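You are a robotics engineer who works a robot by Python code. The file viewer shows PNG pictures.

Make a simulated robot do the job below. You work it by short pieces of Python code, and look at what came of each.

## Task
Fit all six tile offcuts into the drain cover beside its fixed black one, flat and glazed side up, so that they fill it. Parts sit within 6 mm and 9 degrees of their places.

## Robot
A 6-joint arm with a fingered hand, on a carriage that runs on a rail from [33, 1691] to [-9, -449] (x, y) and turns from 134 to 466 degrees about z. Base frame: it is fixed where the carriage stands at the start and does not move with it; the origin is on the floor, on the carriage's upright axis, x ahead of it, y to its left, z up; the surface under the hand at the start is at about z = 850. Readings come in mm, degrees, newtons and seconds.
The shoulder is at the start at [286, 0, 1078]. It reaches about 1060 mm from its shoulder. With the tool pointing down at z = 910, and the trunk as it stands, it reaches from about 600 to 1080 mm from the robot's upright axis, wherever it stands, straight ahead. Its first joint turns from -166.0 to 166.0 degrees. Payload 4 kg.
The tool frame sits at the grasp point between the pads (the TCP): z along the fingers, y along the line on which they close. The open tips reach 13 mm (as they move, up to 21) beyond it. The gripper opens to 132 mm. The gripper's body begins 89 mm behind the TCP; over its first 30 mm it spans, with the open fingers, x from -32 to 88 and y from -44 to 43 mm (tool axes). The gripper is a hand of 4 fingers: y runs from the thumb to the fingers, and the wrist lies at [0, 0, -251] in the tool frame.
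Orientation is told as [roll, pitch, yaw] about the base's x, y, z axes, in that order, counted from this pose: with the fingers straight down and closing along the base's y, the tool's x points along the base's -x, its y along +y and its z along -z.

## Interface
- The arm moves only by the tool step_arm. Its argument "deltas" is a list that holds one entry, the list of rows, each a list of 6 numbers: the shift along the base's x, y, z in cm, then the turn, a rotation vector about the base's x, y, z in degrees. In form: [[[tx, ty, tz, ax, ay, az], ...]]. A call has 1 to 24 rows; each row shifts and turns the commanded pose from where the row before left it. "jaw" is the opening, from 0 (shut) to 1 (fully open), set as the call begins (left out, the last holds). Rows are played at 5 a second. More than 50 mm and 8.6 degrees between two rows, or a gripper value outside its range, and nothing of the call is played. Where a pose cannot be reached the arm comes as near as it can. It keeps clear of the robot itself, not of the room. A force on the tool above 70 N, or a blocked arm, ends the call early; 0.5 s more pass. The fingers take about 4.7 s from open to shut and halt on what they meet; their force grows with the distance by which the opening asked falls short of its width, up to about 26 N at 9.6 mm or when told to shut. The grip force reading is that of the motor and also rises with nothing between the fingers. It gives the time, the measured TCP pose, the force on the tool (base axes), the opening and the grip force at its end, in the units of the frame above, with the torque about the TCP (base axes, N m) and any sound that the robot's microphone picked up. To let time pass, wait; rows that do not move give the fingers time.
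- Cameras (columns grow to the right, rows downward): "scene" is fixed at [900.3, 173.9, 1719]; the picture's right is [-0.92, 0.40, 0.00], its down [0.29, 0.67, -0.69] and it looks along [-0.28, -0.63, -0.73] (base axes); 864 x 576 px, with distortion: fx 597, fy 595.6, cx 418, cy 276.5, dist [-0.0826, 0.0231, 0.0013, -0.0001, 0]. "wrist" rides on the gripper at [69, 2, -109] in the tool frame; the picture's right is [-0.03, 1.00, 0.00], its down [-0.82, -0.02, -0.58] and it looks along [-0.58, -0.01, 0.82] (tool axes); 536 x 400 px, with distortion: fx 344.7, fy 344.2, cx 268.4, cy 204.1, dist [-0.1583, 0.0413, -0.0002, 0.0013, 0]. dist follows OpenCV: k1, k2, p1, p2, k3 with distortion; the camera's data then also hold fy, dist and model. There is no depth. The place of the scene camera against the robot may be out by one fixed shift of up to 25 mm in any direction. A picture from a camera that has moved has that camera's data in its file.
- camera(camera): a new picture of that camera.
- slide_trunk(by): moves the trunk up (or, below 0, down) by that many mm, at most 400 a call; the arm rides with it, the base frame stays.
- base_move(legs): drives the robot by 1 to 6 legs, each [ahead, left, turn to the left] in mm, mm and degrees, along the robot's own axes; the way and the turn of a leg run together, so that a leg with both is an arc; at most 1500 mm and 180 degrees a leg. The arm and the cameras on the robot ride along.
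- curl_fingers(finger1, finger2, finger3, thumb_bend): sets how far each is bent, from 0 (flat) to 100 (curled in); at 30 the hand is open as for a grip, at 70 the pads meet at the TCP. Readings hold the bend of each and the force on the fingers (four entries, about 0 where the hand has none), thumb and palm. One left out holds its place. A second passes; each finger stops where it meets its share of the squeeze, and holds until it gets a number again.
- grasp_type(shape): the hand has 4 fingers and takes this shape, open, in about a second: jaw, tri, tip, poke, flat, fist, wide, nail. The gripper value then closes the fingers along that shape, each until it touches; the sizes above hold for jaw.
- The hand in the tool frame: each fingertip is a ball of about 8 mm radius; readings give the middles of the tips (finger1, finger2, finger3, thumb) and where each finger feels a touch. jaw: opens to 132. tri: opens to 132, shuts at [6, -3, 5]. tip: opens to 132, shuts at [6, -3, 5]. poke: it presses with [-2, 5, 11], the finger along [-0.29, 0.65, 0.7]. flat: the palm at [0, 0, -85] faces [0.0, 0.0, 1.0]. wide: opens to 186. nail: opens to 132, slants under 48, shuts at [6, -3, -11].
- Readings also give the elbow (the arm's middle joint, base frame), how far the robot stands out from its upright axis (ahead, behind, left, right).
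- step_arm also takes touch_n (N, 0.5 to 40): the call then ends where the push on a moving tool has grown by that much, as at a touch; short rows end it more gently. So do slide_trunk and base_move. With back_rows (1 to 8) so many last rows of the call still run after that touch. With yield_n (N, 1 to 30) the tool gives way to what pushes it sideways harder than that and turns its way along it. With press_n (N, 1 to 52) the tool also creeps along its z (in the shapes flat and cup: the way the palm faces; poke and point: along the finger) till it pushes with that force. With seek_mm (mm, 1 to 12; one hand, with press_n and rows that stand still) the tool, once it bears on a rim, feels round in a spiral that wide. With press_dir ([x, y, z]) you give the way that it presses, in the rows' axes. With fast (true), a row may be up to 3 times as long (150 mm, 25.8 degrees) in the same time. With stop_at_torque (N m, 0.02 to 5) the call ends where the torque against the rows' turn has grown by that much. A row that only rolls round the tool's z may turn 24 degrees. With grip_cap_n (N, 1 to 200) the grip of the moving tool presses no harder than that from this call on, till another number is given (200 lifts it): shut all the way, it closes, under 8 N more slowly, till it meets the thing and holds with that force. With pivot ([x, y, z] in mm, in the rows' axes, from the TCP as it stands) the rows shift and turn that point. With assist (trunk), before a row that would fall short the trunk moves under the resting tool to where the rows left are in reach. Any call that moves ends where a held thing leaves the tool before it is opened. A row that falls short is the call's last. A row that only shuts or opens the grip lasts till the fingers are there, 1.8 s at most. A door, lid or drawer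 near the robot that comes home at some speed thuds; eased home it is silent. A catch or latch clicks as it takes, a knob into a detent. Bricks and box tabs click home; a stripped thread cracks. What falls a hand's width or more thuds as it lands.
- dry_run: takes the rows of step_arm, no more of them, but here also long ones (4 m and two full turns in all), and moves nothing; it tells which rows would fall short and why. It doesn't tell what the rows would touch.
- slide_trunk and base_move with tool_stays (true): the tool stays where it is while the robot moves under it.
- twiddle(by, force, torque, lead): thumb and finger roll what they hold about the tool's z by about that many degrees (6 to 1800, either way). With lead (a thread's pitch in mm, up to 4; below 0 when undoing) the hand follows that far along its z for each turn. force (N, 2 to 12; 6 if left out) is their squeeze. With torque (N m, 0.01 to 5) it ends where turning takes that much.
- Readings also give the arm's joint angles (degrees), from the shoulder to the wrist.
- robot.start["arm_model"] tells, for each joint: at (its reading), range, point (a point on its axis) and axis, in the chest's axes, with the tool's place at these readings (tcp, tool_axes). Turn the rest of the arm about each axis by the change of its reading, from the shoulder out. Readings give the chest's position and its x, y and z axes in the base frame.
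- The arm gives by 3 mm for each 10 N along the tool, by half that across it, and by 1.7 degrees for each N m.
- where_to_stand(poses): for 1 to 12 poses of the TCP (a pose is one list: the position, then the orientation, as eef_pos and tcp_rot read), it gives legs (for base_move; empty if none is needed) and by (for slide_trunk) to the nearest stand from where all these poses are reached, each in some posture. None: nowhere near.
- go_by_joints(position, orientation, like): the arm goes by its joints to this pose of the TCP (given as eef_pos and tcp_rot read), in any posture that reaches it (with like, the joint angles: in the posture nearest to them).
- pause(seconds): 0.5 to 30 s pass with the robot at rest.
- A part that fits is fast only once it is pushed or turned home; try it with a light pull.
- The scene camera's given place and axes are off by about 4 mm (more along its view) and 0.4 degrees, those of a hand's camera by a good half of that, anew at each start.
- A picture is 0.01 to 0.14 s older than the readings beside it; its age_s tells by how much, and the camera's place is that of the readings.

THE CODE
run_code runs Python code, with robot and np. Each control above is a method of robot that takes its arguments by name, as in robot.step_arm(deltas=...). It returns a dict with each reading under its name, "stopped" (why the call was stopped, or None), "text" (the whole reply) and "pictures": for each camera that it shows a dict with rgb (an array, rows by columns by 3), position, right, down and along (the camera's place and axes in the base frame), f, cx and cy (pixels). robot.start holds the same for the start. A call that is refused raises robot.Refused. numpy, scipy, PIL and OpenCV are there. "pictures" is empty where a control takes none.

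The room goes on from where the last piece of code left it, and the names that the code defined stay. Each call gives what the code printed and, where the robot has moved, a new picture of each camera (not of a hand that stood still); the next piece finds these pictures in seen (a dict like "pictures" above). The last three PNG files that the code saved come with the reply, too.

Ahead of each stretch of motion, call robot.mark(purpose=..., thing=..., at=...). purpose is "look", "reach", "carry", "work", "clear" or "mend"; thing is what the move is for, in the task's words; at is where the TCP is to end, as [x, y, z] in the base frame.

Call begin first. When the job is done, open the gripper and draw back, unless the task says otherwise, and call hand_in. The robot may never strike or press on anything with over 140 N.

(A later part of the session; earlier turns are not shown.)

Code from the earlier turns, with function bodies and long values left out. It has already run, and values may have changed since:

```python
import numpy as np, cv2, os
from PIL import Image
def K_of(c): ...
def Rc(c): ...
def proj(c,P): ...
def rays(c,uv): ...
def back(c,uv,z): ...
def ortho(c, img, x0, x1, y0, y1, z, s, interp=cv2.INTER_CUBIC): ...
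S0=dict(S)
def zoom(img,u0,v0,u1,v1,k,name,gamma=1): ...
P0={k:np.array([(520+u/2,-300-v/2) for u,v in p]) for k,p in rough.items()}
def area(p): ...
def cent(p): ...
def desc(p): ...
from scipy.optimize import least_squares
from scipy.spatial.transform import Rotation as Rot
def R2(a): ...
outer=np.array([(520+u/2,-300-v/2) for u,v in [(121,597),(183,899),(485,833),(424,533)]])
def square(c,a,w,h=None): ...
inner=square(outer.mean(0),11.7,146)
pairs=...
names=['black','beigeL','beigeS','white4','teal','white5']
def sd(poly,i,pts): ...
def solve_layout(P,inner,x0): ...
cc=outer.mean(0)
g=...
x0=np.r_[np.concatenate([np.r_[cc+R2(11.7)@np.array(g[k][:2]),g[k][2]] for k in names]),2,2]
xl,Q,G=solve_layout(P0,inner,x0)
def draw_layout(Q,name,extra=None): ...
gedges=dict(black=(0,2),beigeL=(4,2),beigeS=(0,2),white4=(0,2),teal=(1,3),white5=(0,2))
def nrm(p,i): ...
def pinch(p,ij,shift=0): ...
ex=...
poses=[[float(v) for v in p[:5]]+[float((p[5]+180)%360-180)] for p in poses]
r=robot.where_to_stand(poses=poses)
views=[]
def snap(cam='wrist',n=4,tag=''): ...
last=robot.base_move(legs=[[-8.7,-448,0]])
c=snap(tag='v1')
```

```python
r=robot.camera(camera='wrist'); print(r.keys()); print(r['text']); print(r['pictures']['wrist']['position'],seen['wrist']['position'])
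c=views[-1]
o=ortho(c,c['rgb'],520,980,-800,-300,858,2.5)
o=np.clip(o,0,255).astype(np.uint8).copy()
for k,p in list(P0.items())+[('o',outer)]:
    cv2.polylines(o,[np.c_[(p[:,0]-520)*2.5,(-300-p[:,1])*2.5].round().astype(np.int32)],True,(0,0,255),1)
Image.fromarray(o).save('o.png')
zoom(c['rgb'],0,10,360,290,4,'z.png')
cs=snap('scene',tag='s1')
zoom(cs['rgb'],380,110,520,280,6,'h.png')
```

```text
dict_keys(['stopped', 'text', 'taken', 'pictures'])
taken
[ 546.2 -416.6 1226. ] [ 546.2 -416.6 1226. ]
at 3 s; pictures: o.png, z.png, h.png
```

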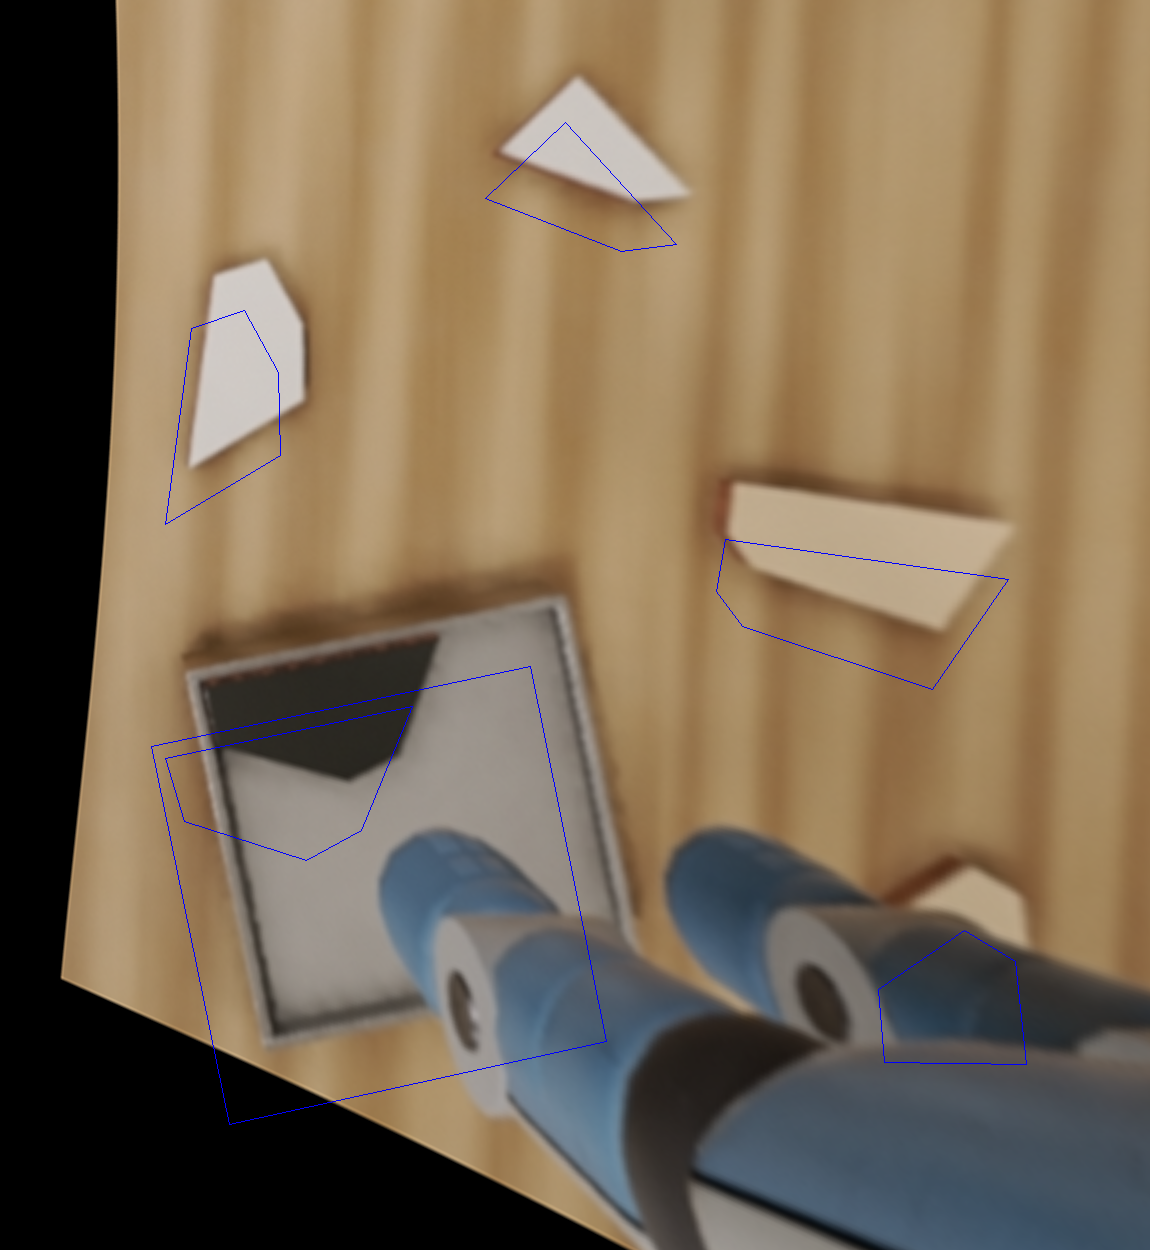

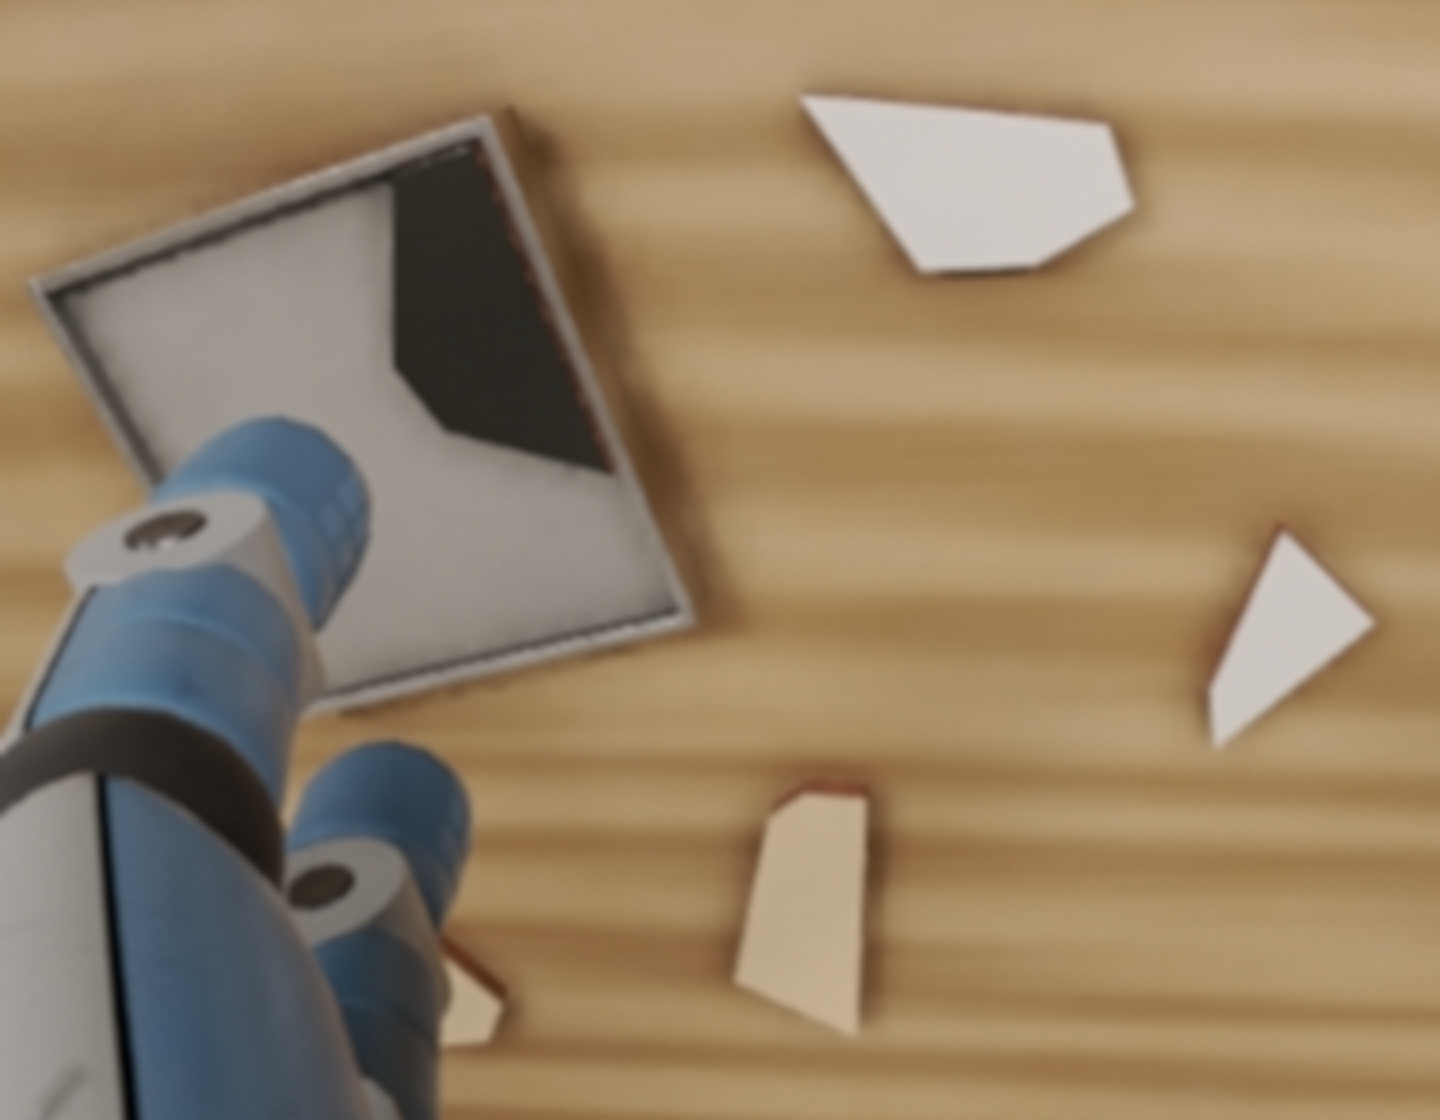

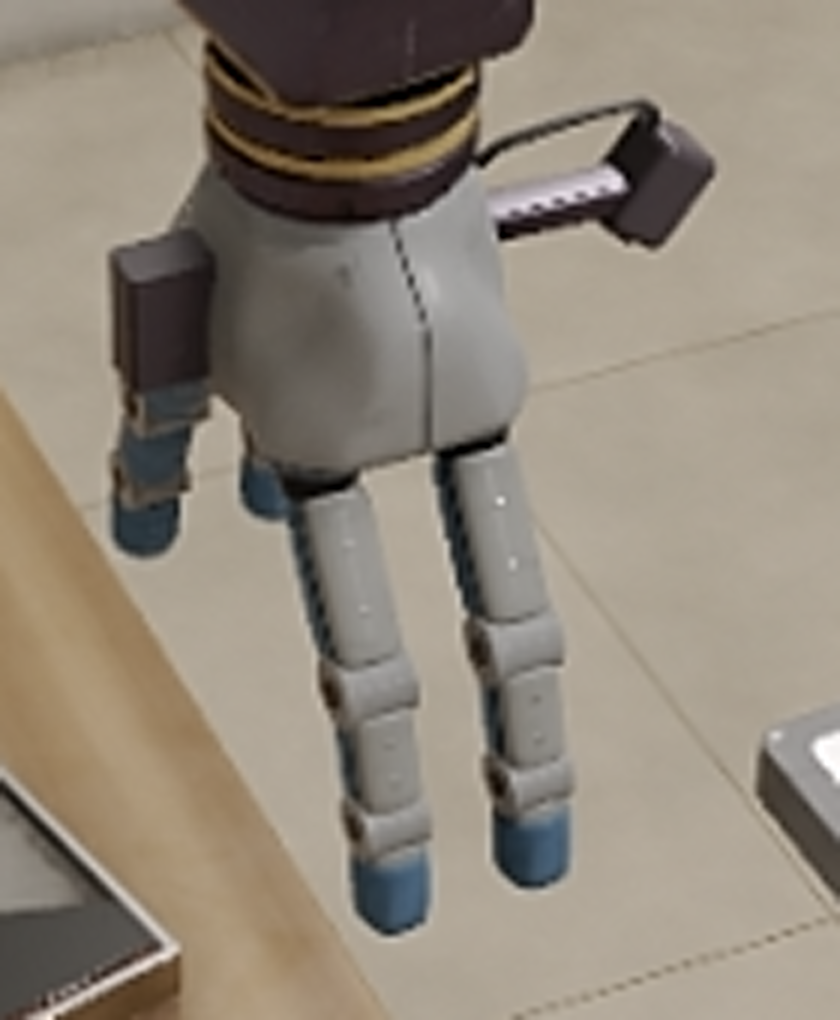

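```python
AM=robot.start['arm_model']
def fk(r):
    q=np.array(r['joint angles'])-np.array(AM['at'])
    R=np.eye(3); t=np.zeros(3)
    for qi,p,a in zip(q,AM['point'],AM['axis']):
        a=np.array(a); p=np.array(p)
        if np.linalg.norm(a)<0.5: continue
        Ri=Rot.from_rotvec(a/np.linalg.norm(a)*np.radians(qi)).as_matrix()
        t=t+R@(p-Ri@p); R=R@Ri
    C=np.array(r['chest axes']).T
    pos=C@(R@np.array(AM['tcp'])+t)
    Rt=C@R@np.array(AM['tool_axes']).T
    return pos,Rt
T0=np.diag([-1.,1,-1])
def Rtool(rpy): return Rot.from_euler('xyz',rpy,degrees=True).as_matrix()@T0
cmd=dict(p=np.array([614.8,-419.2,1117.2]),R=Rot.identity())
log=[]
def show(r):
    for k in ['stopped','clock','eef_pos','tcp_rot','wrist_force','moment','width','finger_force','bend','finger forces','fingertips','joint angles','chest position']:
        if k in r: print(k,r[k],end='; ')
    print()
    known={'stopped','text','clock','eef_pos','tcp_rot','wrist_force','moment','width','finger_force','shape','bend','finger forces','fingertips','joint angles','elbow','trunk travel left (down, up)','robot x, y, heading','stands out','chest position','chest axes','pictures'}
    for k in r:
        if k not in known: print('  *',k,r[k])
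    print('  cmd',cmd['p'].round(2),cmd['R'].as_euler('xyz',degrees=True).round(2),'fk',fk(r)[0].round(1))
def rows_for(poses):
    rows=[];p=cmd['p'];R=cmd['R']
    for q,Rq in poses:
        rows.append([float(v) for v in np.r_[(q-p)/10,(Rq*R.inv()).as_rotvec(degrees=True)]]); p,R=q,Rq
    return rows
def toR(y): return y if isinstance(y,Rot) else Rot.from_euler('z',y,degrees=True)
def yaw_of(R): return R.as_euler('xyz',degrees=True)[2]
def path(p,yaw=None,via=(),step=38,astep=7.5,nmin=2,dyaw=None):
    # Bezier through control points, eased
    ctrl=np.array([cmd['p'],*via,p],float); R0=cmd['R']; R1=R0 if yaw is None else toR(yaw)
    if dyaw is None: dyaw=(yaw_of(R1)-yaw_of(R0)+180)%360-180
    rest=(R1*(Rot.from_euler('z',dyaw,degrees=True)*R0).inv()).as_rotvec()
    def bez(t):
        c=ctrl.copy()
        while len(c)>1: c=c[:-1]*(1-t)+c[1:]*t
        return c[0]
    tt=np.linspace(0,1,201); pts=np.array([bez(t) for t in tt]); s=np.r_[0,np.cumsum(np.linalg.norm(np.diff(pts,axis=0),axis=1))]+tt*1e-6
    for n in range(nmin,60):
        w=np.minimum(1,np.minimum(np.arange(n)+0.7,n-np.arange(n)-0.3)/2.5); w/=w.sum()
        if w.max()*s[-1]<=step and w.max()*(abs(dyaw)+np.degrees(np.linalg.norm(rest)))<=astep: break
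    u=np.cumsum(w)
    return [(bez(np.interp(a*s[-1],s,tt)),Rot.from_rotvec(rest*a)*Rot.from_euler('z',dyaw*a,degrees=True)*R0) for a in u]
def play(poses,quiet=False,**kw):
    global last
    rows=rows_for(poses)
    last=robot.step_arm(deltas=[rows],**kw)
    if last['stopped']:
        cmd['p']=np.array(last['eef_pos']); cmd['R']=poses[-1][1]
    else: cmd['p'],cmd['R']=poses[-1]
    log.append((dict(cmd),{k:v for k,v in last.items() if k!='pictures'}))
    if not quiet: show(last)
    return last
def snap(cam='wrist',n=4,tag=''):
    L=[robot.camera(camera=cam)['pictures'][cam] for i in range(n)]
    c=dict(L[-1]); c['rgb']=np.mean([l['rgb'].astype(np.float32) for l in L],0); c['tag']=tag; c['cam']=cam
    c['read']={k:v for k,v in last.items() if k!='pictures'}; c['cmd']=dict(cmd)
    views.append(c); V[tag]=c; return c
V={c['tag']:c for c in views}
V['v1']['cmd']=dict(cmd)
ps=path([642,-580,1010],-44.7)
print(len(ps),robot.dry_run(deltas=[rows_for(ps)])['text'])
robot.mark(purpose='reach',thing='black tile offcut',at=[642,-580,1010])
play(ps); c=snap(tag='v2'); print(c['position'])
zoom(c['rgb'],0,0,536,400,2.5,'z.png')
cs=snap('scene',tag='s2')
```

```text
9 every row is in reach
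fingertips at the last pose, as now bent (base frame): [[681.0, -514.0, 1005.0], [706.0, -540.0, 1005.0], [602.0, -645.0, 1005.0], [577.0, -620.0, 1005.0]]
stopped None; clock 5.1; eef_pos [642.7, -581.4, 1010.6]; tcp_rot [0.3, 0.1, -45.0]; wrist_force [0.2, -1.0, 0.2]; moment [-0.01, 0.0, -0.04]; width 132.1; finger_force 0.1; bend [30.0, 30.0, 30.0, 30.0]; finger forces [0.0, 0.0, 0.1, 0.1, 0.0, 0.0]; fingertips [[18.0, 74.4, 4.4], [-18.3, 74.3, 5.2], [-18.2, -73.3, 5.3], [18.1, -74.0, 5.0]]; joint angles [20.0, 6.7, 0.0, 127.3, 0.3, 45.9, -65.4]; chest position [279.1, -448.3, 1078.4]; 
  * joints allow a turn about the tool's z of [230.0, -100.0]
  cmd [ 642. -580. 1010.] [  0.    0.  -44.7] fk [ 364.9 -131.8  -67.3]
[ 594.3 -530.4 1118.9]
at 5 s; pictures: scene, wrist, z.png
```

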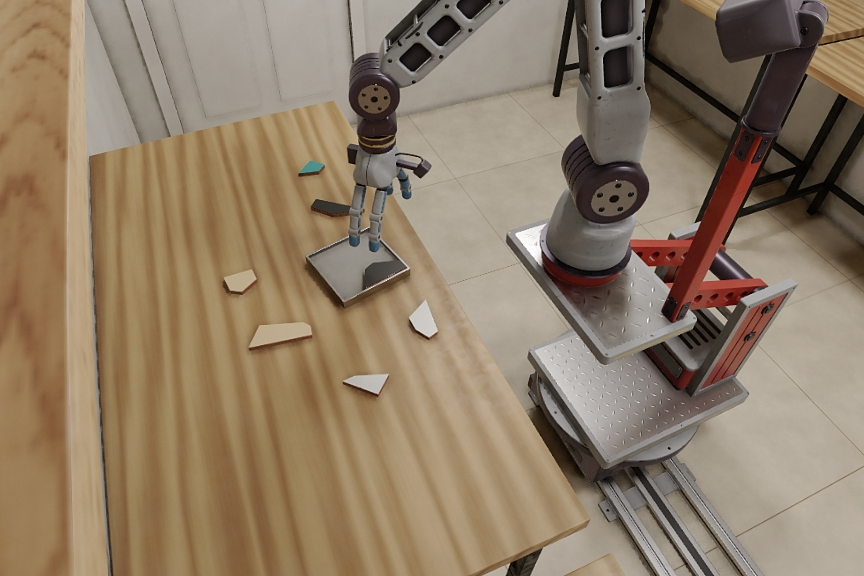

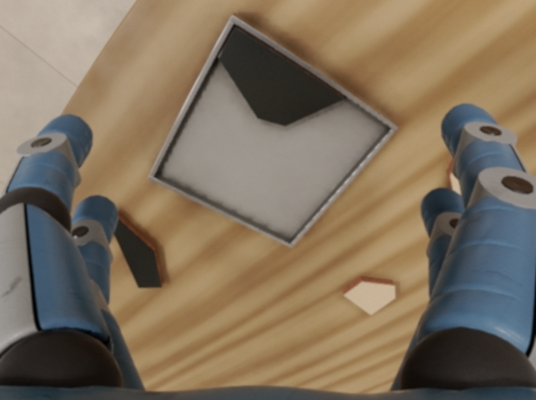

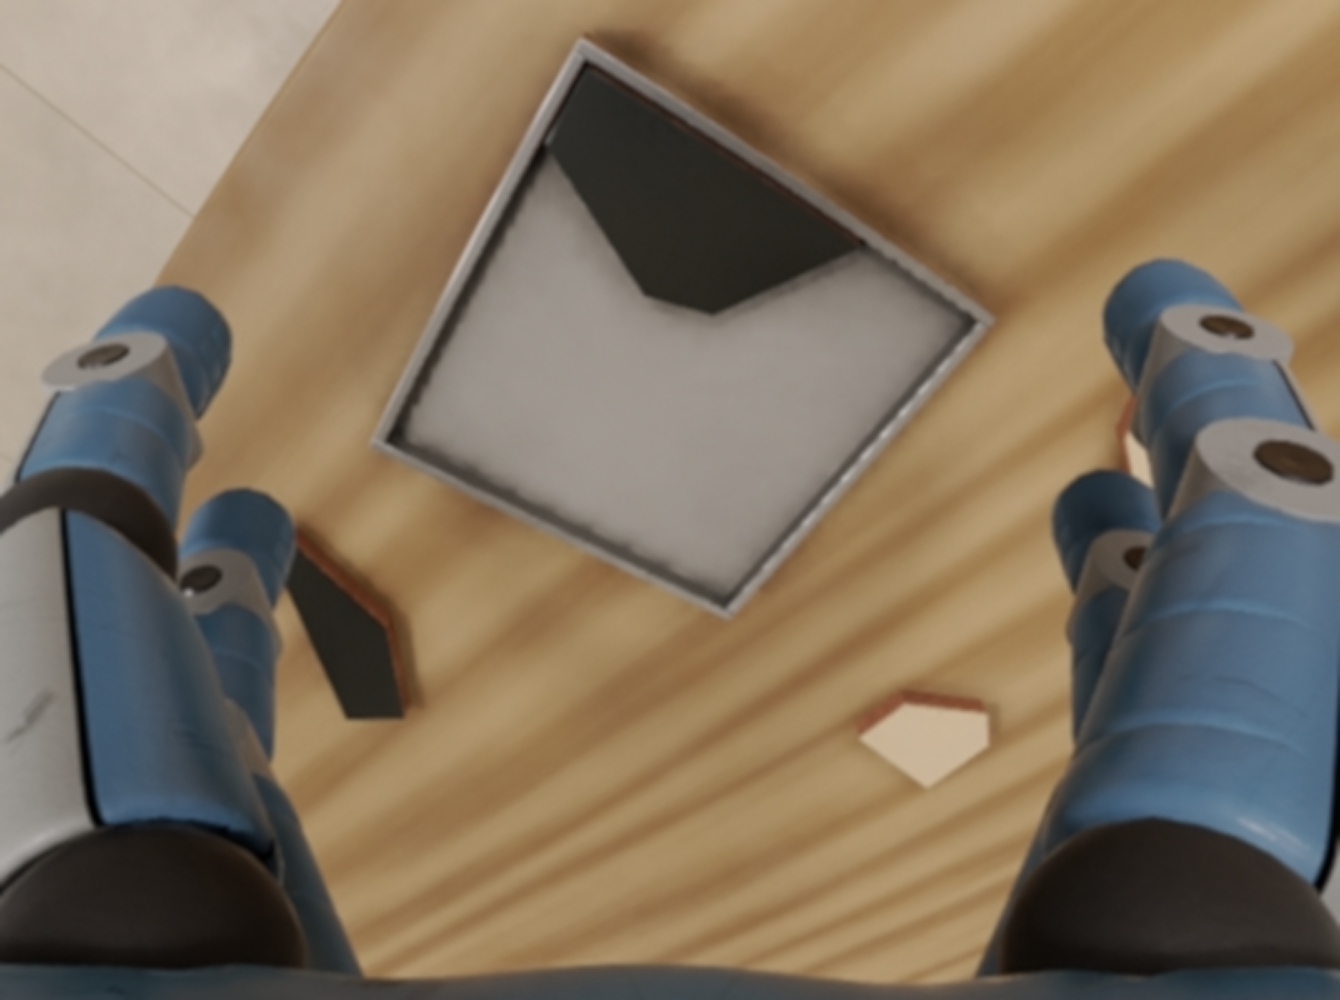

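```python
def zz(pts,k,u0=0,v0=0): return (np.array(pts,float)+0.5)/k-0.5+[u0,v0]
S0['cam']='scene'; S0['tag']='s0'; V['s0']=S0
obs=[]
for k,p in list(P0.items())+[('outer',outer)]:
    uv=proj(S0,np.c_[p,np.full(len(p),858)])
    for i in range(len(p)):
        if k=='fixed' and i in (0,1,4): continue
        obs.append(('s0',k,i,uv[i]))
def add(tag,k,idx,pts): 
    for i,u in zip(idx,pts): obs.append((tag,k,i,u))
add('v1','white5',range(5),zz([(1108,125),(800,96),(922,273),(1038,265),(1134,206)],4,0,10))
add('v1','white4',range(4),zz([(1283,528),(1210,692),(1214,750),(1376,622)],4,0,10))
add('v1','beigeL',range(5),zz([(867,798),(803,793),(770,820),(735,980),(857,1036)],4,0,10))
add('v1','outer',[0,1,3],zz([(487,115),(25,283),(696,624)],4,0,10))
add('v1','fixed',[2,3],zz([(394,365),(443,429)],4,0,10))
add('v2','outer',range(4),zz([(582,38),(371,442),(729,618),(995,320)],2.5))
add('v2','fixed',[2,3],zz([(646,295),(713,315)],2.5))
add('v2','black',[1,2,3],zz([(347,718),(403,718),(386,628)],2.5))
add('v2','beigeS',range(5),zz([(905,703),(859,738),(927,788),(989,745),(989,713)],2.5))
keys=sorted({(o[1],o[2]) for o in obs})
def camadj(c,dp,dr):
    d=dict(c); d['position']=np.array(c['position'])+dp; M=Rot.from_rotvec(np.radians(dr)).as_matrix()
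    for a in('right','down','along'): d[a]=M@np.array(c[a])
    return d
def res(x):
    cams={t:camadj(V[t],x[3+6*i:6+6*i],x[6+6*i:9+6*i]) for i,t in enumerate(['s0','v1','v2'])}
    pts=x[21:].reshape(-1,2); r=[]
    for t,k,i,u in obs:
        z=x[1] if k=='outer' else x[2] if k=='fixed' else x[0]
        r+=list((proj(cams[t],np.r_[pts[keys.index((k,i))],z])[0]-u)/0.5)
    return np.r_[r,x[3:6]/15,x[6:9]/0.3,x[9:12]/1.5,x[12:15]/0.2,x[15:18]/1.5,x[18:21]/0.2]
x0=np.r_[858,866,869,np.zeros(18),np.concatenate([(outer if k=='outer' else P0[k])[i]+[8,21] for k,i in keys])]
s=least_squares(res,x0); print(s.x[:21].round(2),np.sqrt(np.mean(s.fun**2)))
pts=s.x[21:].reshape(-1,2)
P1={k:np.array([pts[keys.index((k,i))] for i in range(len(P0.get(k,outer)))]) for k in names+['outer']}
for k in P1: print(k,cent(P1[k]).round(1),desc(P1[k]))
xs1=s.x.copy()
```

```text
[ 8.5725e+02  8.6692e+02  8.6893e+02  2.8200e+00  7.7900e+00 -1.7490e+01
  8.0000e-02 -7.0000e-02 -7.0000e-02  4.0000e-02  5.6000e-01 -2.3000e-01
  1.0000e-01 -1.0000e-02 -7.0000e-02 -6.0000e-02 -6.3000e-01  4.1000e-01
 -9.0000e-02 -6.0000e-02  1.1000e-01] 0.4442423799516725
black [ 671.3 -812.9] area 2764 L [113.5  27.6  57.   67.1] ang [ 31.4  90.6  96.9 141.1] dir [-42.1  47.3 130.4 169.3]
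beigeL [ 866.2 -518.6] area 3914 L [ 21.2  16.9  78.3  51.8 112.7] ang [ 89.7 132.6 147.9 106.3  63.5] dir [-98.2 -50.8 -18.7  55.  171.5]
beigeS [ 904.2 -675.6] area 2400 L [29.4 56.3 40.4 23.8 41.7] ang [117.4  96.8  82.7 129.  114.1] dir [ -84.    -0.8   96.5  147.5 -146.6]
white4 [ 757.5 -357.6] area 1725 L [58.6 21.9 65.9 43.8] ang [ 63.6 154.   52.7  89.7] dir [ -20.2    5.8  133.1 -136.6]
teal [ 670.3 -972.5] area 1681 L [40.3 55.2 45.7 29.4] ang [ 92.8  85.9  59.8 121.5] dir [ -50.    44.1  164.3 -137.2]
white5 [ 618.8 -442.1] area 2479 L [77.7 53.7 31.1 29.  21.5] ang [115.2  51.9 118.6 152.3 102.1] dir [ -97.6   30.5   92.   119.7 -162.5]
outer [ 681.7 -622. ] area 22423 L [149.3 150.  149.1 150.6] ang [89.8 90.1 90.1 90. ] dir [ -78.4   11.5  101.4 -168.6]
at 5 s; pictures: none, as the robot has not moved
```

```python
def dirv(a): return np.array([np.cos(np.radians(a)),np.sin(np.radians(a))])
m,y,w,a,b=pinch(P1['black'],gedges['black'],shift=11)
print(m,y,w,(P1['black'][1]-m)@dirv(y))
pre=np.r_[m-33*dirv(y),930]
robot.mark(purpose='reach',thing='black tile offcut',at=[float(v) for v in pre])
ps=path(pre,y,via=[[pre[0]-15,pre[1]+20,985]],step=25); print(len(ps))
play(ps,jaw=52/132); c=snap(tag='v3'); print(c['position'])
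zoom(c['rgb'],0,0,536,400,2.5,'z.png')
cs=snap('scene',tag='s3')
```

```text
[ 680.7579602  -819.02067414] -45.86136488997586 32.123578175337386 35.70029379813158
12
stopped None; clock 7.9; eef_pos [657.5, -794.2, 930.2]; tcp_rot [0.0, 0.2, -45.7]; wrist_force [0.5, 0.3, 0.0]; moment [-0.02, 0.02, -0.01]; width 51.8; finger_force 0.1; bend [54.0, 54.0, 54.0, 54.0]; finger forces [0.1, 0.0, 0.1, 0.0, 0.0, 0.1]; fingertips [[18.2, 33.9, 4.1], [-18.2, 33.8, 5.4], [-18.4, -34.6, 4.5], [17.9, -33.4, 4.4]]; joint angles [42.4, 27.8, 0.0, 110.3, 0.1, 42.1, -86.7]; chest position [279.1, -448.3, 1078.4]; 
  * joints allow a turn about the tool's z of [260.0, -80.0]
  cmd [ 657.78 -795.34  930.  ] [  0.     0.   -45.86] fk [ 379.2 -345.8 -148. ]
[ 610.1 -744.2 1039. ]
at 8 s; pictures: scene, wrist, z.png
```

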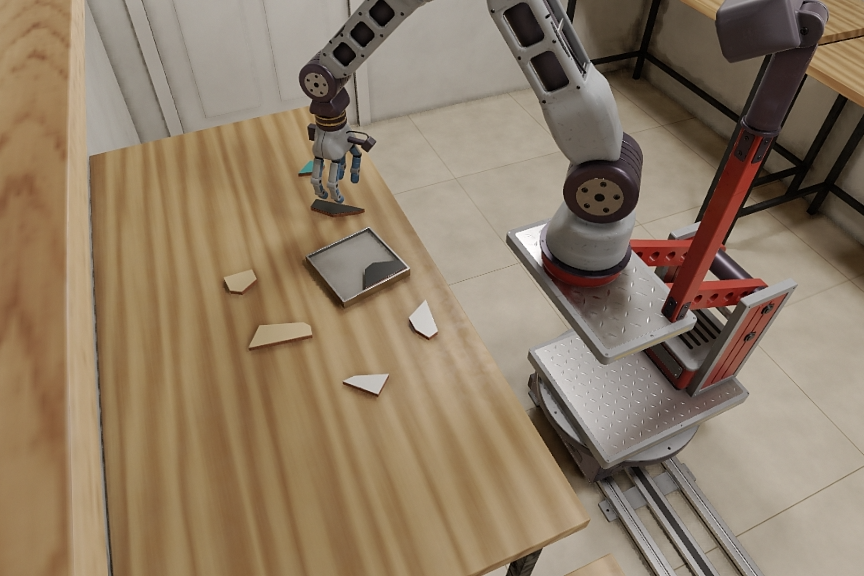

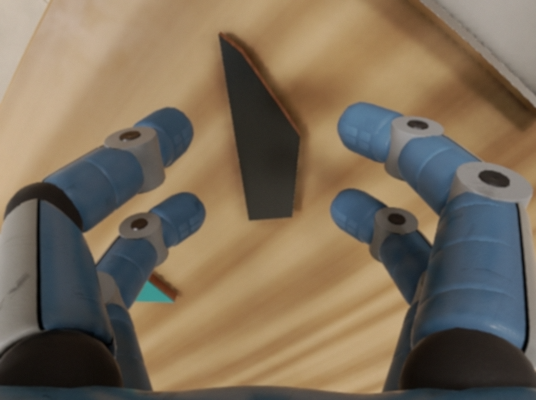

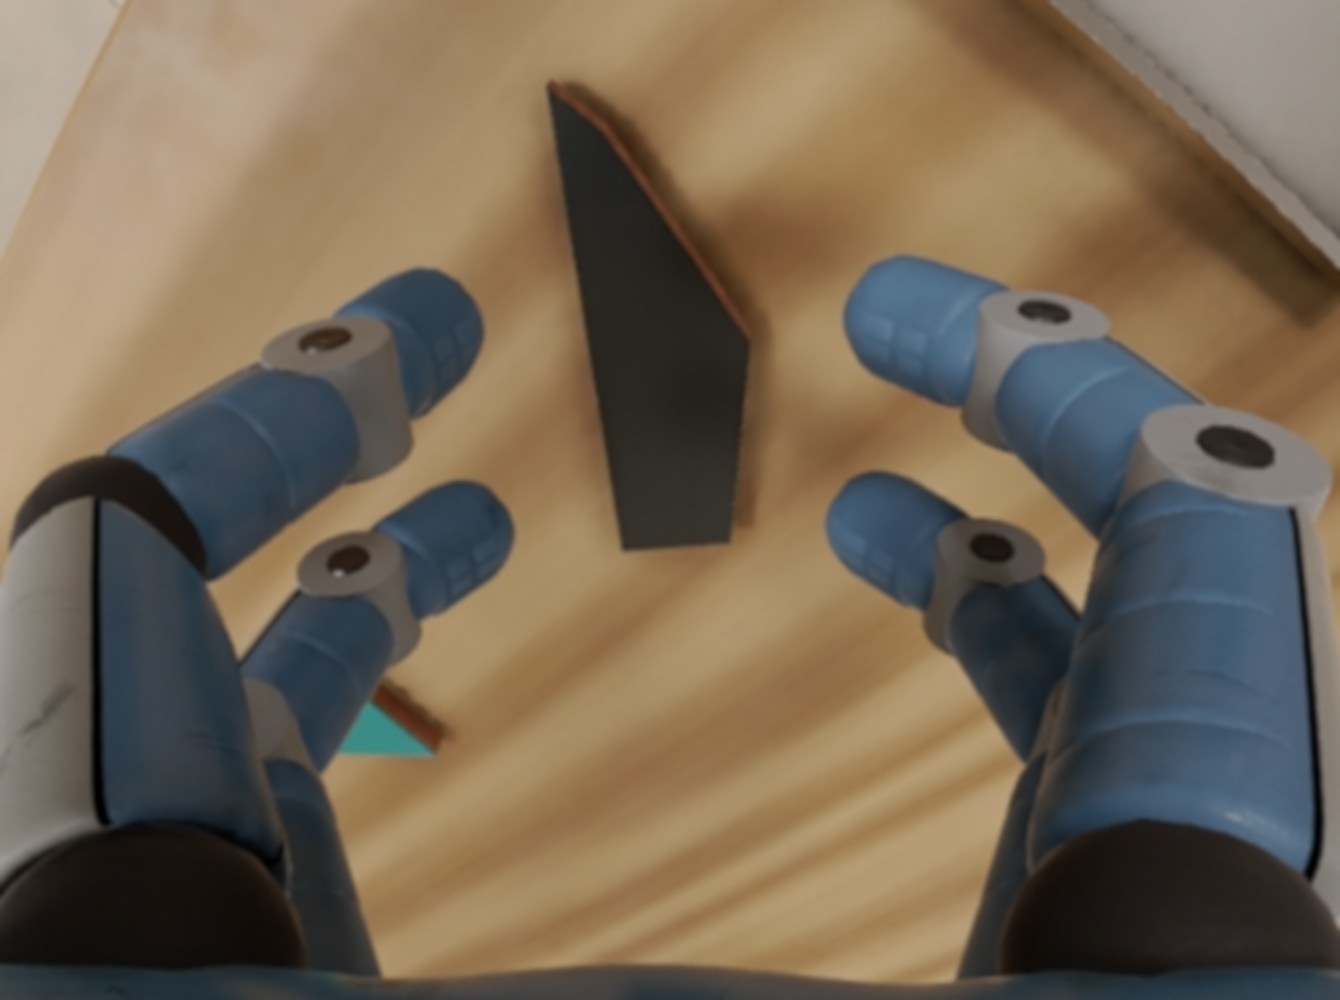

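```python
def save(a,name,gamma=1): Image.fromarray((255*(np.clip(a,0,255)/255)**gamma).astype(np.uint8)).save(name)
save(ortho(V['v2'],V['v2']['rgb'],582,782,-722,-522,867,6),'a.png',0.8)
save(ortho(V['v3'],V['v3']['rgb'],600,730,-875,-765,857.3,8),'b.png',0.8)
```

```text
at 8 s; pictures: a.png, b.png
```

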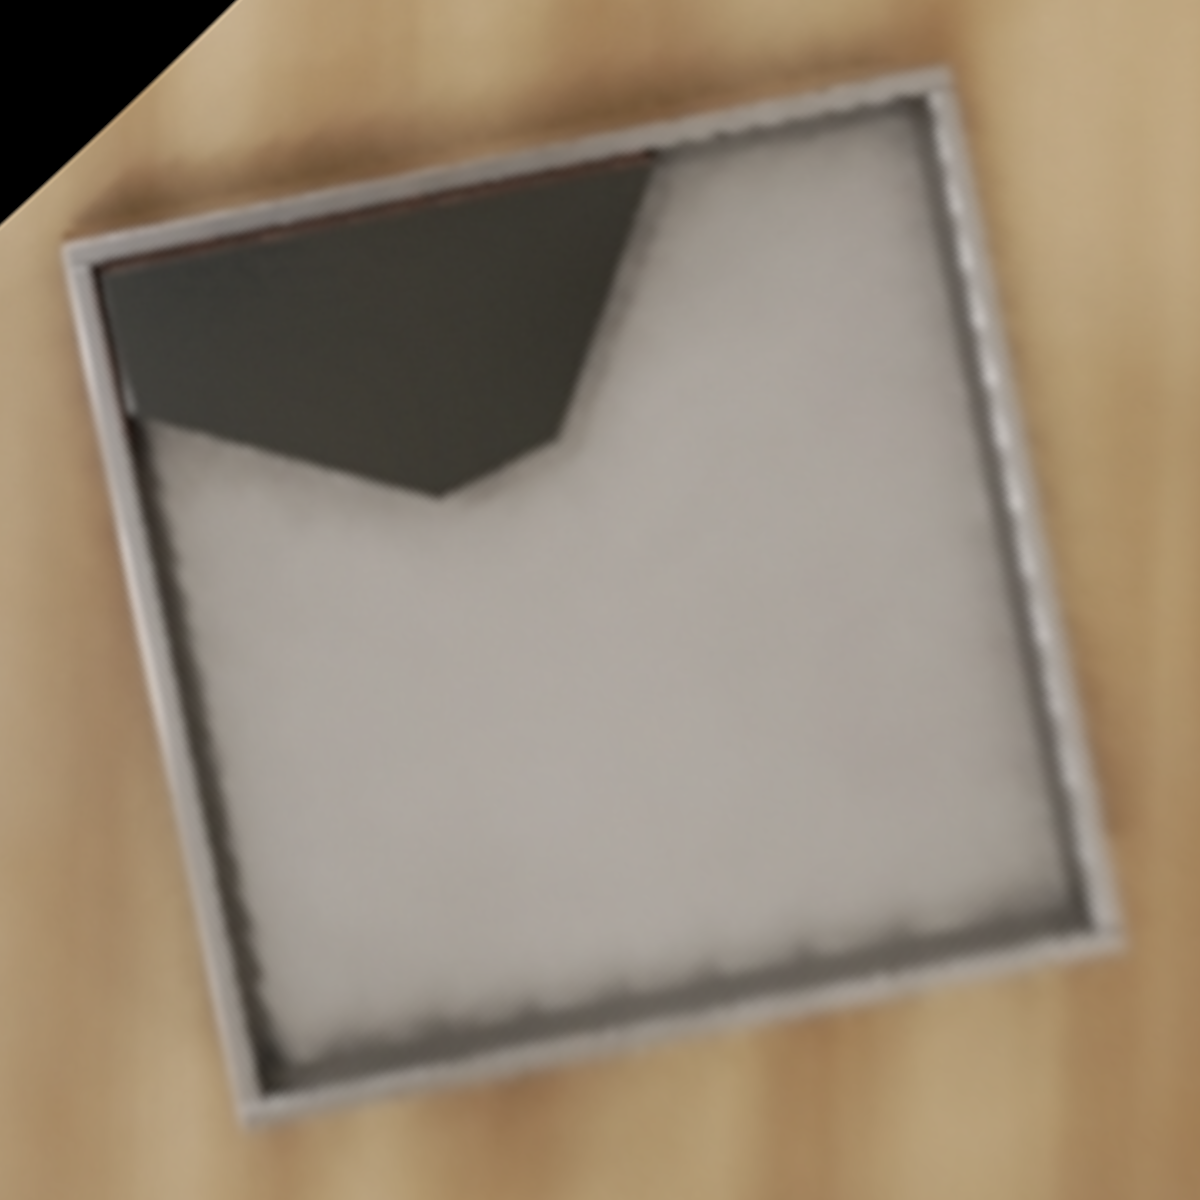

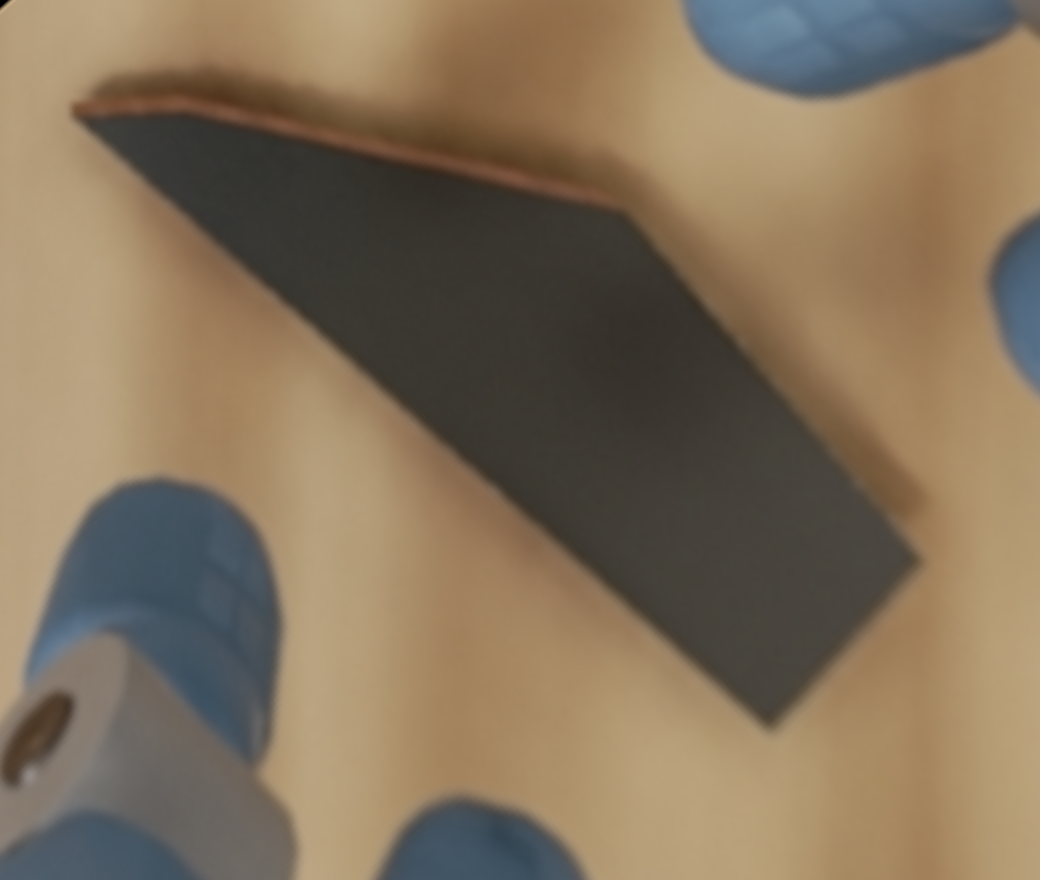

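```python
from scipy.ndimage import map_coordinates, gaussian_filter1d
def fmask(c):
    if 'mask' in c: return c['mask']
    a=c['rgb']; m=((a[...,2]>a[...,0]+12)&(a[...,2]>a[...,1]+3)).astype(np.uint8)
    m=cv2.morphologyEx(m,cv2.MORPH_OPEN,np.ones((3,3),np.uint8))
    m=cv2.morphologyEx(m,cv2.MORPH_CLOSE,cv2.getStructuringElement(cv2.MORPH_ELLIPSE,(45,45) if c['cam']=='wrist' else (15,15)))
    c['mask']=cv2.dilate(m,cv2.getStructuringElement(cv2.MORPH_ELLIPSE,(13,13)))
    return c['mask']
def edge_pts(c,P3,W=3,sign=0,which=None,chan=None,mind=10,margin=3.5,flat=True):
    # sign: +1 brighter outward, -1 darker outward; returns list (edge, u, v, offset)
    a=c['rgb']; g=a.mean(2) if chan is None else a@np.array(chan,np.float32); H,Wd=g.shape; M=fmask(c); out=[]
    ts=np.arange(-W-3,W+3.01,0.2)
    for i in range(len(P3)):
        if which is not None and i not in which: continue
        A,B=P3[i],P3[(i+1)%len(P3)]
        ss=np.linspace(0,1,200); X=A+ss[:,None]*(B-A); q=(X-c['position'])@Rc(c).T
        uv=proj(c,X); ok=(q[:,2]>20)&(np.hypot(q[:,0],q[:,1])<1.2*q[:,2])
        L=np.r_[0,np.cumsum(np.linalg.norm(np.diff(uv,axis=0),axis=1)*ok[1:]*ok[:-1])]
        pts=[]
        for l in np.arange(margin,L[-1]-margin,2.0 if c['cam']=='wrist' else 1.0):
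            j=min(np.searchsorted(L,l),198)
            if not ok[j]: continue
            p=uv[j]; t=uv[j+1]-uv[j]; t/=np.linalg.norm(t); n=np.array([-t[1],t[0]])
            if not(W+4<p[0]<Wd-W-5 and W+4<p[1]<H-W-5) or M[int(p[1]),int(p[0])]: continue
            xy=p+ts[:,None]*n
            pr=np.mean([map_coordinates(g,[xy[:,1]+d*t[1],xy[:,0]+d*t[0]],order=1) for d in(-.7,0,.7)],0)
            d=gaussian_filter1d(pr,2.5,order=1)*5; d=np.abs(d) if sign==0 else d*sign
            pk=[k for k in range(15,len(ts)-15) if d[k]>=d[k-1] and d[k]>d[k+1] and d[k]>mind/3]
            if not pk: continue
            mx=max(d[k] for k in pk); k=[k for k in pk if d[k]>0.45*mx][0]
            o=ts[k]+0.2*0.5*(d[k-1]-d[k+1])/(d[k-1]-2*d[k]+d[k+1])
            pts.append((i,*(p+o*n),o,l))
        if len(pts)>=3:
            pts=np.array(pts); best=None
            for a_ in range(0,len(pts),max(1,len(pts)//12)):
                for b_ in range(a_+2,len(pts),max(1,len(pts)//12)):
                    sl=(pts[b_,3]-pts[a_,3])/(pts[b_,4]-pts[a_,4])
                    if abs(sl)>0.25: continue
                    inl=np.abs(pts[:,3]-pts[a_,3]-sl*(pts[:,4]-pts[a_,4]))<0.5
                    if best is None or inl.sum()>best.sum(): best=inl
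            if best is not None and best.sum()>=3: out+=list(pts[best,:4])
    return np.array(out).reshape(-1,4)
def nrays(c,uv): return rays(c,uv)@np.linalg.inv(Rc(c))
def eres(cpos,cR,f,P3,ei,ry):
    q=(P3-cpos)@cR.T; n=np.cross(q,np.roll(q,-1,0)); n/=np.linalg.norm(n[:,:2],axis=1)[:,None]
    return f*np.sum(n[ei]*ry,1)
def p3(p,z): return np.c_[p,np.full(len(p),z)]
SG=dict(black=dict(sign=1,chan=(1,0,0)),fixed=dict(sign=1,chan=(1,0,0)),white4=dict(sign=-1,chan=(0,.3,.7)),white5=dict(sign=-1,chan=(0,.3,.7)),
 beigeL=dict(sign=-1,chan=(0,.3,.7)),beigeS=dict(sign=-1,chan=(0,.3,.7)),teal=dict(sign=-1,chan=(-.7,.3,.7)),inner=dict(sign=1),outer=dict(sign=-1,chan=(-.5,0,1)))
M=dict(P={k:P1[k].copy() for k in names},z=np.array([857.3,867,869.]),cov=np.array([681.7,-622,11.5,142,150]),sc=xs1[3:9].copy(),mount=np.zeros(6),dv={},placed={})
M['P']['black']=np.array([(600+u/8,-765-v/8) for u,v in [(76,119),(771,731),(922,561),(626,212),(190,113)]])
M['P']['fixed']=np.array([(582+u/6,-522-v/6) for u,v in [(104,275),(133,413),(440,499),(560,437),(655,163)]])
def cam_of(t,M):
    c=V[t]
    if c['cam']=='scene': return camadj(c,M['sc'][:3],M['sc'][3:])
    R=Rc(c); dv=M['dv'].get(t,np.zeros(6))
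    return camadj(c,R.T@M['mount'][:3]+dv[:3],R.T@M['mount'][3:]+dv[3:])
def poly_of(k,M):
    if k=='inner': return p3(square(M['cov'][:2],M['cov'][2],M['cov'][3]),M['z'][1])
    if k=='outer': return p3(square(M['cov'][:2],M['cov'][2],M['cov'][4]),M['z'][1])
    if k=='fixed': return p3(M['P'][k],M['z'][2])
    if '@' in k:
        p=M['P'][k.split('@')[0]]; x=M['placed'][k]; return p3((p-cent(p))@R2(x[2]).T+x[:2],M['z'][2])
    return p3(M['P'][k],M['z'][0])
OBS={}
def observe(t,ks,W=3,**kw):
    fmask(V[t]); c=cam_of(t,M)
    for k in ks:
        which=None
        if isinstance(k,tuple): k,which=k
        e=edge_pts(c,poly_of(k,M),W=W,which=which,**{**SG[k.split('@')[0]],**kw})
        if len(e): OBS[(t,k)]=(e[:,0].astype(int),nrays(c,e[:,1:3]),e[:,1:3])
        else: OBS.pop((t,k),None)
import copy
def BA(verbose=True):
    global M
    ts=sorted({t for t,k in OBS})
    for t in ts:
        if V[t]['cam']=='wrist': M['dv'].setdefault(t,np.zeros(6))
    slots=[('z',None),('cov',None),('sc',None),('mount',None)]+[(g,k) for g in('P','dv','placed') for k in M[g]]
    get=lambda m,s:m[s[0]] if s[1] is None else m[s[0]][s[1]]
    x0=np.concatenate([get(M,s).ravel() for s in slots]); idx={};o=0
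    for s in slots: n=get(M,s).size; idx[s]=np.arange(o,o+n); o+=n
    def un(x):
        m=dict(P={},dv={},placed={})
        for s in slots:
            v=x[idx[s]].reshape(get(M,s).shape)
            if s[1] is None: m[s[0]]=v
            else: m[s[0]][s[1]]=v
        return m
    mu=x0.copy(); sg=np.full(len(x0),10.)
    mu[idx[('sc',None)]]=0; sg[idx[('sc',None)]]=[15]*3+[.3]*3
    mu[idx[('mount',None)]]=0; sg[idx[('mount',None)]]=[1.5,1.5,2.5]+[.2]*3
    for t in M['dv']: mu[idx[('dv',t)]]=0; sg[idx[('dv',t)]]=[.45]*3+[.1]*3
    for i,(a,b) in ZPRI.items(): mu[i]=a; sg[i]=b
    keys=list(OBS); wts={}
    for key in keys:
        ei=OBS[key][0]; n=np.bincount(ei)[ei]; wts[key]=np.sqrt(np.minimum(1,4/n))/(0.3 if V[key[0]]['cam']=='wrist' else 0.4)/(2 if key[1]=='outer' else 1)
    def block(m,key,cams):
        t,k=key
        if t not in cams: c=cam_of(t,m); cams[t]=(c['position'],Rc(c),c['f'])
        if k not in cams: cams[k]=poly_of(k,m)
        return eres(*cams[t],cams[k],*OBS[key][:2])*wts[key]
    def dep(s,key):
        t,k=key
        return s[0]=='z' or (s[0]=='cov' and k in('inner','outer')) or (s[0]=='sc' and V[t]['cam']=='scene') or (s[0]=='mount' and V[t]['cam']=='wrist') or (s[0]=='P' and s[1]==k.split('@')[0]) or (s[0]=='dv' and s[1]==t) or (s[0]=='placed' and s[1]==k)
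    x=x0.copy(); off=np.r_[0,np.cumsum([len(OBS[k][0]) for k in keys])]; wall=np.concatenate([wts[k] for k in keys])
    for it in range(5):
        m=un(x); cams={}; r=np.concatenate([block(m,k,cams) for k in keys]); J=np.zeros((len(r),len(x)))
        for s in slots:
            ds=[j for j,k in enumerate(keys) if dep(s,k)]
            for i in idx[s]:
                xx=x.copy(); xx[i]+=1e-4; mm=un(xx); cams={}
                for j in ds: J[off[j]:off[j+1],i]=(block(mm,keys[j],cams)-r[off[j]:off[j+1]])/1e-4
        w=1/(1+(r/wall/(0.6 if it else 3))**2)
        H=J.T@(J*w[:,None])+np.diag(1/sg**2); x=x-np.linalg.solve(H,J.T@(w*r)+(x-mu)/sg**2)
    M=un(x); sd_=np.sqrt(np.diag(np.linalg.inv(H)))
    if verbose:
        for s in slots[:4]: print(s[0],get(M,s).round(2),'+-',sd_[idx[s]].round(2))
        cams={}
        print({k:round(float(np.sqrt(np.mean((block(M,k,cams)/wts[k])**2))),2) for k in keys if np.sqrt(np.mean((block(M,k,cams)/wts[k])**2))>0.45})
ZPRI={}
def overlay(t,name,k=2.5,box=None,extra=(),gamma=0.85,polys=None):
    c=cam_of(t,M); H,Wd=c['rgb'].shape[:2]; u0,v0,u1,v1=box or (0,0,Wd,H)
    a=cv2.resize(c['rgb'][v0:v1,u0:u1].astype(np.float32),None,fx=k,fy=k,interpolation=cv2.INTER_CUBIC); a=(255*(np.clip(a,0,255)/255)**gamma).astype(np.uint8).copy()
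    T=lambda uv:(((uv-[u0,v0]+0.5)*k-0.5)*16).round().astype(np.int32)
    def dp(P,col):
        X=np.concatenate([P[i]+np.linspace(0,1,20)[:,None]*(P[(i+1)%len(P)]-P[i]) for i in range(len(P))])
        cv2.polylines(a,[T(np.clip(proj(c,X),-2000,2000))],True,col,1,cv2.LINE_AA,4)
    for (tt,kk),o in OBS.items():
        if tt==t:
            dp(poly_of(kk,M),(0,255,0))
            for q in T(o[2]): cv2.circle(a,(int(q[0]),int(q[1])),20,(255,0,0),-1,cv2.LINE_AA,4)
    for P in extra: dp(P,(255,255,0))
    Image.fromarray(a).save(name)
np.set_printoptions(suppress=True,linewidth=160)
WHAT={'s0':names+[('fixed',[1,2,3]),('inner',[0,1]),'outer'],'v1':['white4','white5','beigeL',('fixed',[1,2,3]),('inner',[0,2]),('outer',[0,2,3])],'v2':[('fixed',[1,2,3]),'inner','outer','beigeS',('black',[0,1,2,3])],'v3':['black',('teal',[1,2]),('outer',[1])]}
for W in(3,2):
    for t,ks in WHAT.items(): observe(t,ks,W=W if t[0]=='v' else 1.5)
    BA()
for k,p in M['P'].items(): print(k,cent(p).round(1),desc(p))
print(M['dv'])
overlay('v1','a.png',4,(0,10,360,290));overlay('v2','b.png',4,(100,0,440,330));overlay('v3','c.png')
```

```text
z [857.82 868.46 870.1 ] +- [2.12 2.06 2.17]
cov [ 682.05 -622.     11.64  142.1   150.88] +- [1.   0.98 0.14 0.34 0.37]
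sc [  3.67   7.16 -18.63   0.02  -0.05  -0.05] +- [2.96 2.44 3.52 0.11 0.11 0.13]
mount [ 0.75  0.29  0.14 -0.1  -0.01 -0.05] +- [0.87 1.22 1.8  0.11 0.11 0.12]
{}
z [857.84 868.47 870.1 ] +- [2.12 2.06 2.17]
cov [ 682.21 -622.1    11.64  142.14  150.91] +- [1.   0.98 0.14 0.34 0.37]
sc [  3.86   7.23 -18.5    0.02  -0.05  -0.06] +- [2.96 2.44 3.52 0.11 0.11 0.13]
mount [ 0.78  0.43  0.17 -0.1  -0.02 -0.05] +- [0.87 1.22 1.8  0.11 0.11 0.12]
{}
black [ 670.4 -812.6] area 3034 L [116.   28.4  57.4  56.3  13.9] ang [ 44.2  90.4  97.8 143.3 164.3] dir [ -41.3   48.3  130.5  167.2 -177. ]
beigeL [ 867.2 -519.2] area 4000 L [ 20.9  16.7  79.6  52.4 114.5] ang [ 87.7 138.5 143.8 106.8  63.2] dir [-96.3 -54.8 -18.6  54.6 171.4]
beigeS [ 904.8 -676.2] area 2440 L [30.  57.4 40.4 24.4 41.2] ang [117.5  96.1  82.4 128.6 115.4] dir [ -84.8   -0.9   96.7  148.1 -147.3]
white4 [ 758.  -358.3] area 1758 L [58.2 23.1 66.3 44.3] ang [ 63.5 154.5  52.1  89.9] dir [ -20.     5.5  133.4 -136.5]
teal [ 671.2 -973.6] area 1776 L [40.1 57.7 49.7 29.6] ang [ 91.6  90.   55.5 123. ] dir [ -47.4   42.6  167.2 -135.8]
white5 [ 619.3 -442.8] area 2527 L [78.7 54.1 30.3 30.1 22. ] ang [114.6  51.4 120.4 151.3 102.3] dir [ -97.7   30.9   90.5  119.2 -163.2]
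fixed [ 646.8 -577.9] area 3223 L [23.9 54.1 22.  48.9 94.4] ang [ 89.9 116.7 137.6 136.2  59.6] dir [ -78.7  -15.4   27.    70.8 -168.7]
{'v1': array([-0.07170096,  0.09830584,  0.00095308,  0.02386935,  0.0555948 , -0.0701572 ]), 'v2': array([ 0.08806725, -0.28354071,  0.34718249, -0.13558022, -0.06301911,  0.05615955]), 'v3': array([-0.02932533,  0.18632182, -0.33153442,  0.05440998,  0.02955641,  0.0213484 ])}
at 8 s; pictures: a.png, b.png, c.png
```

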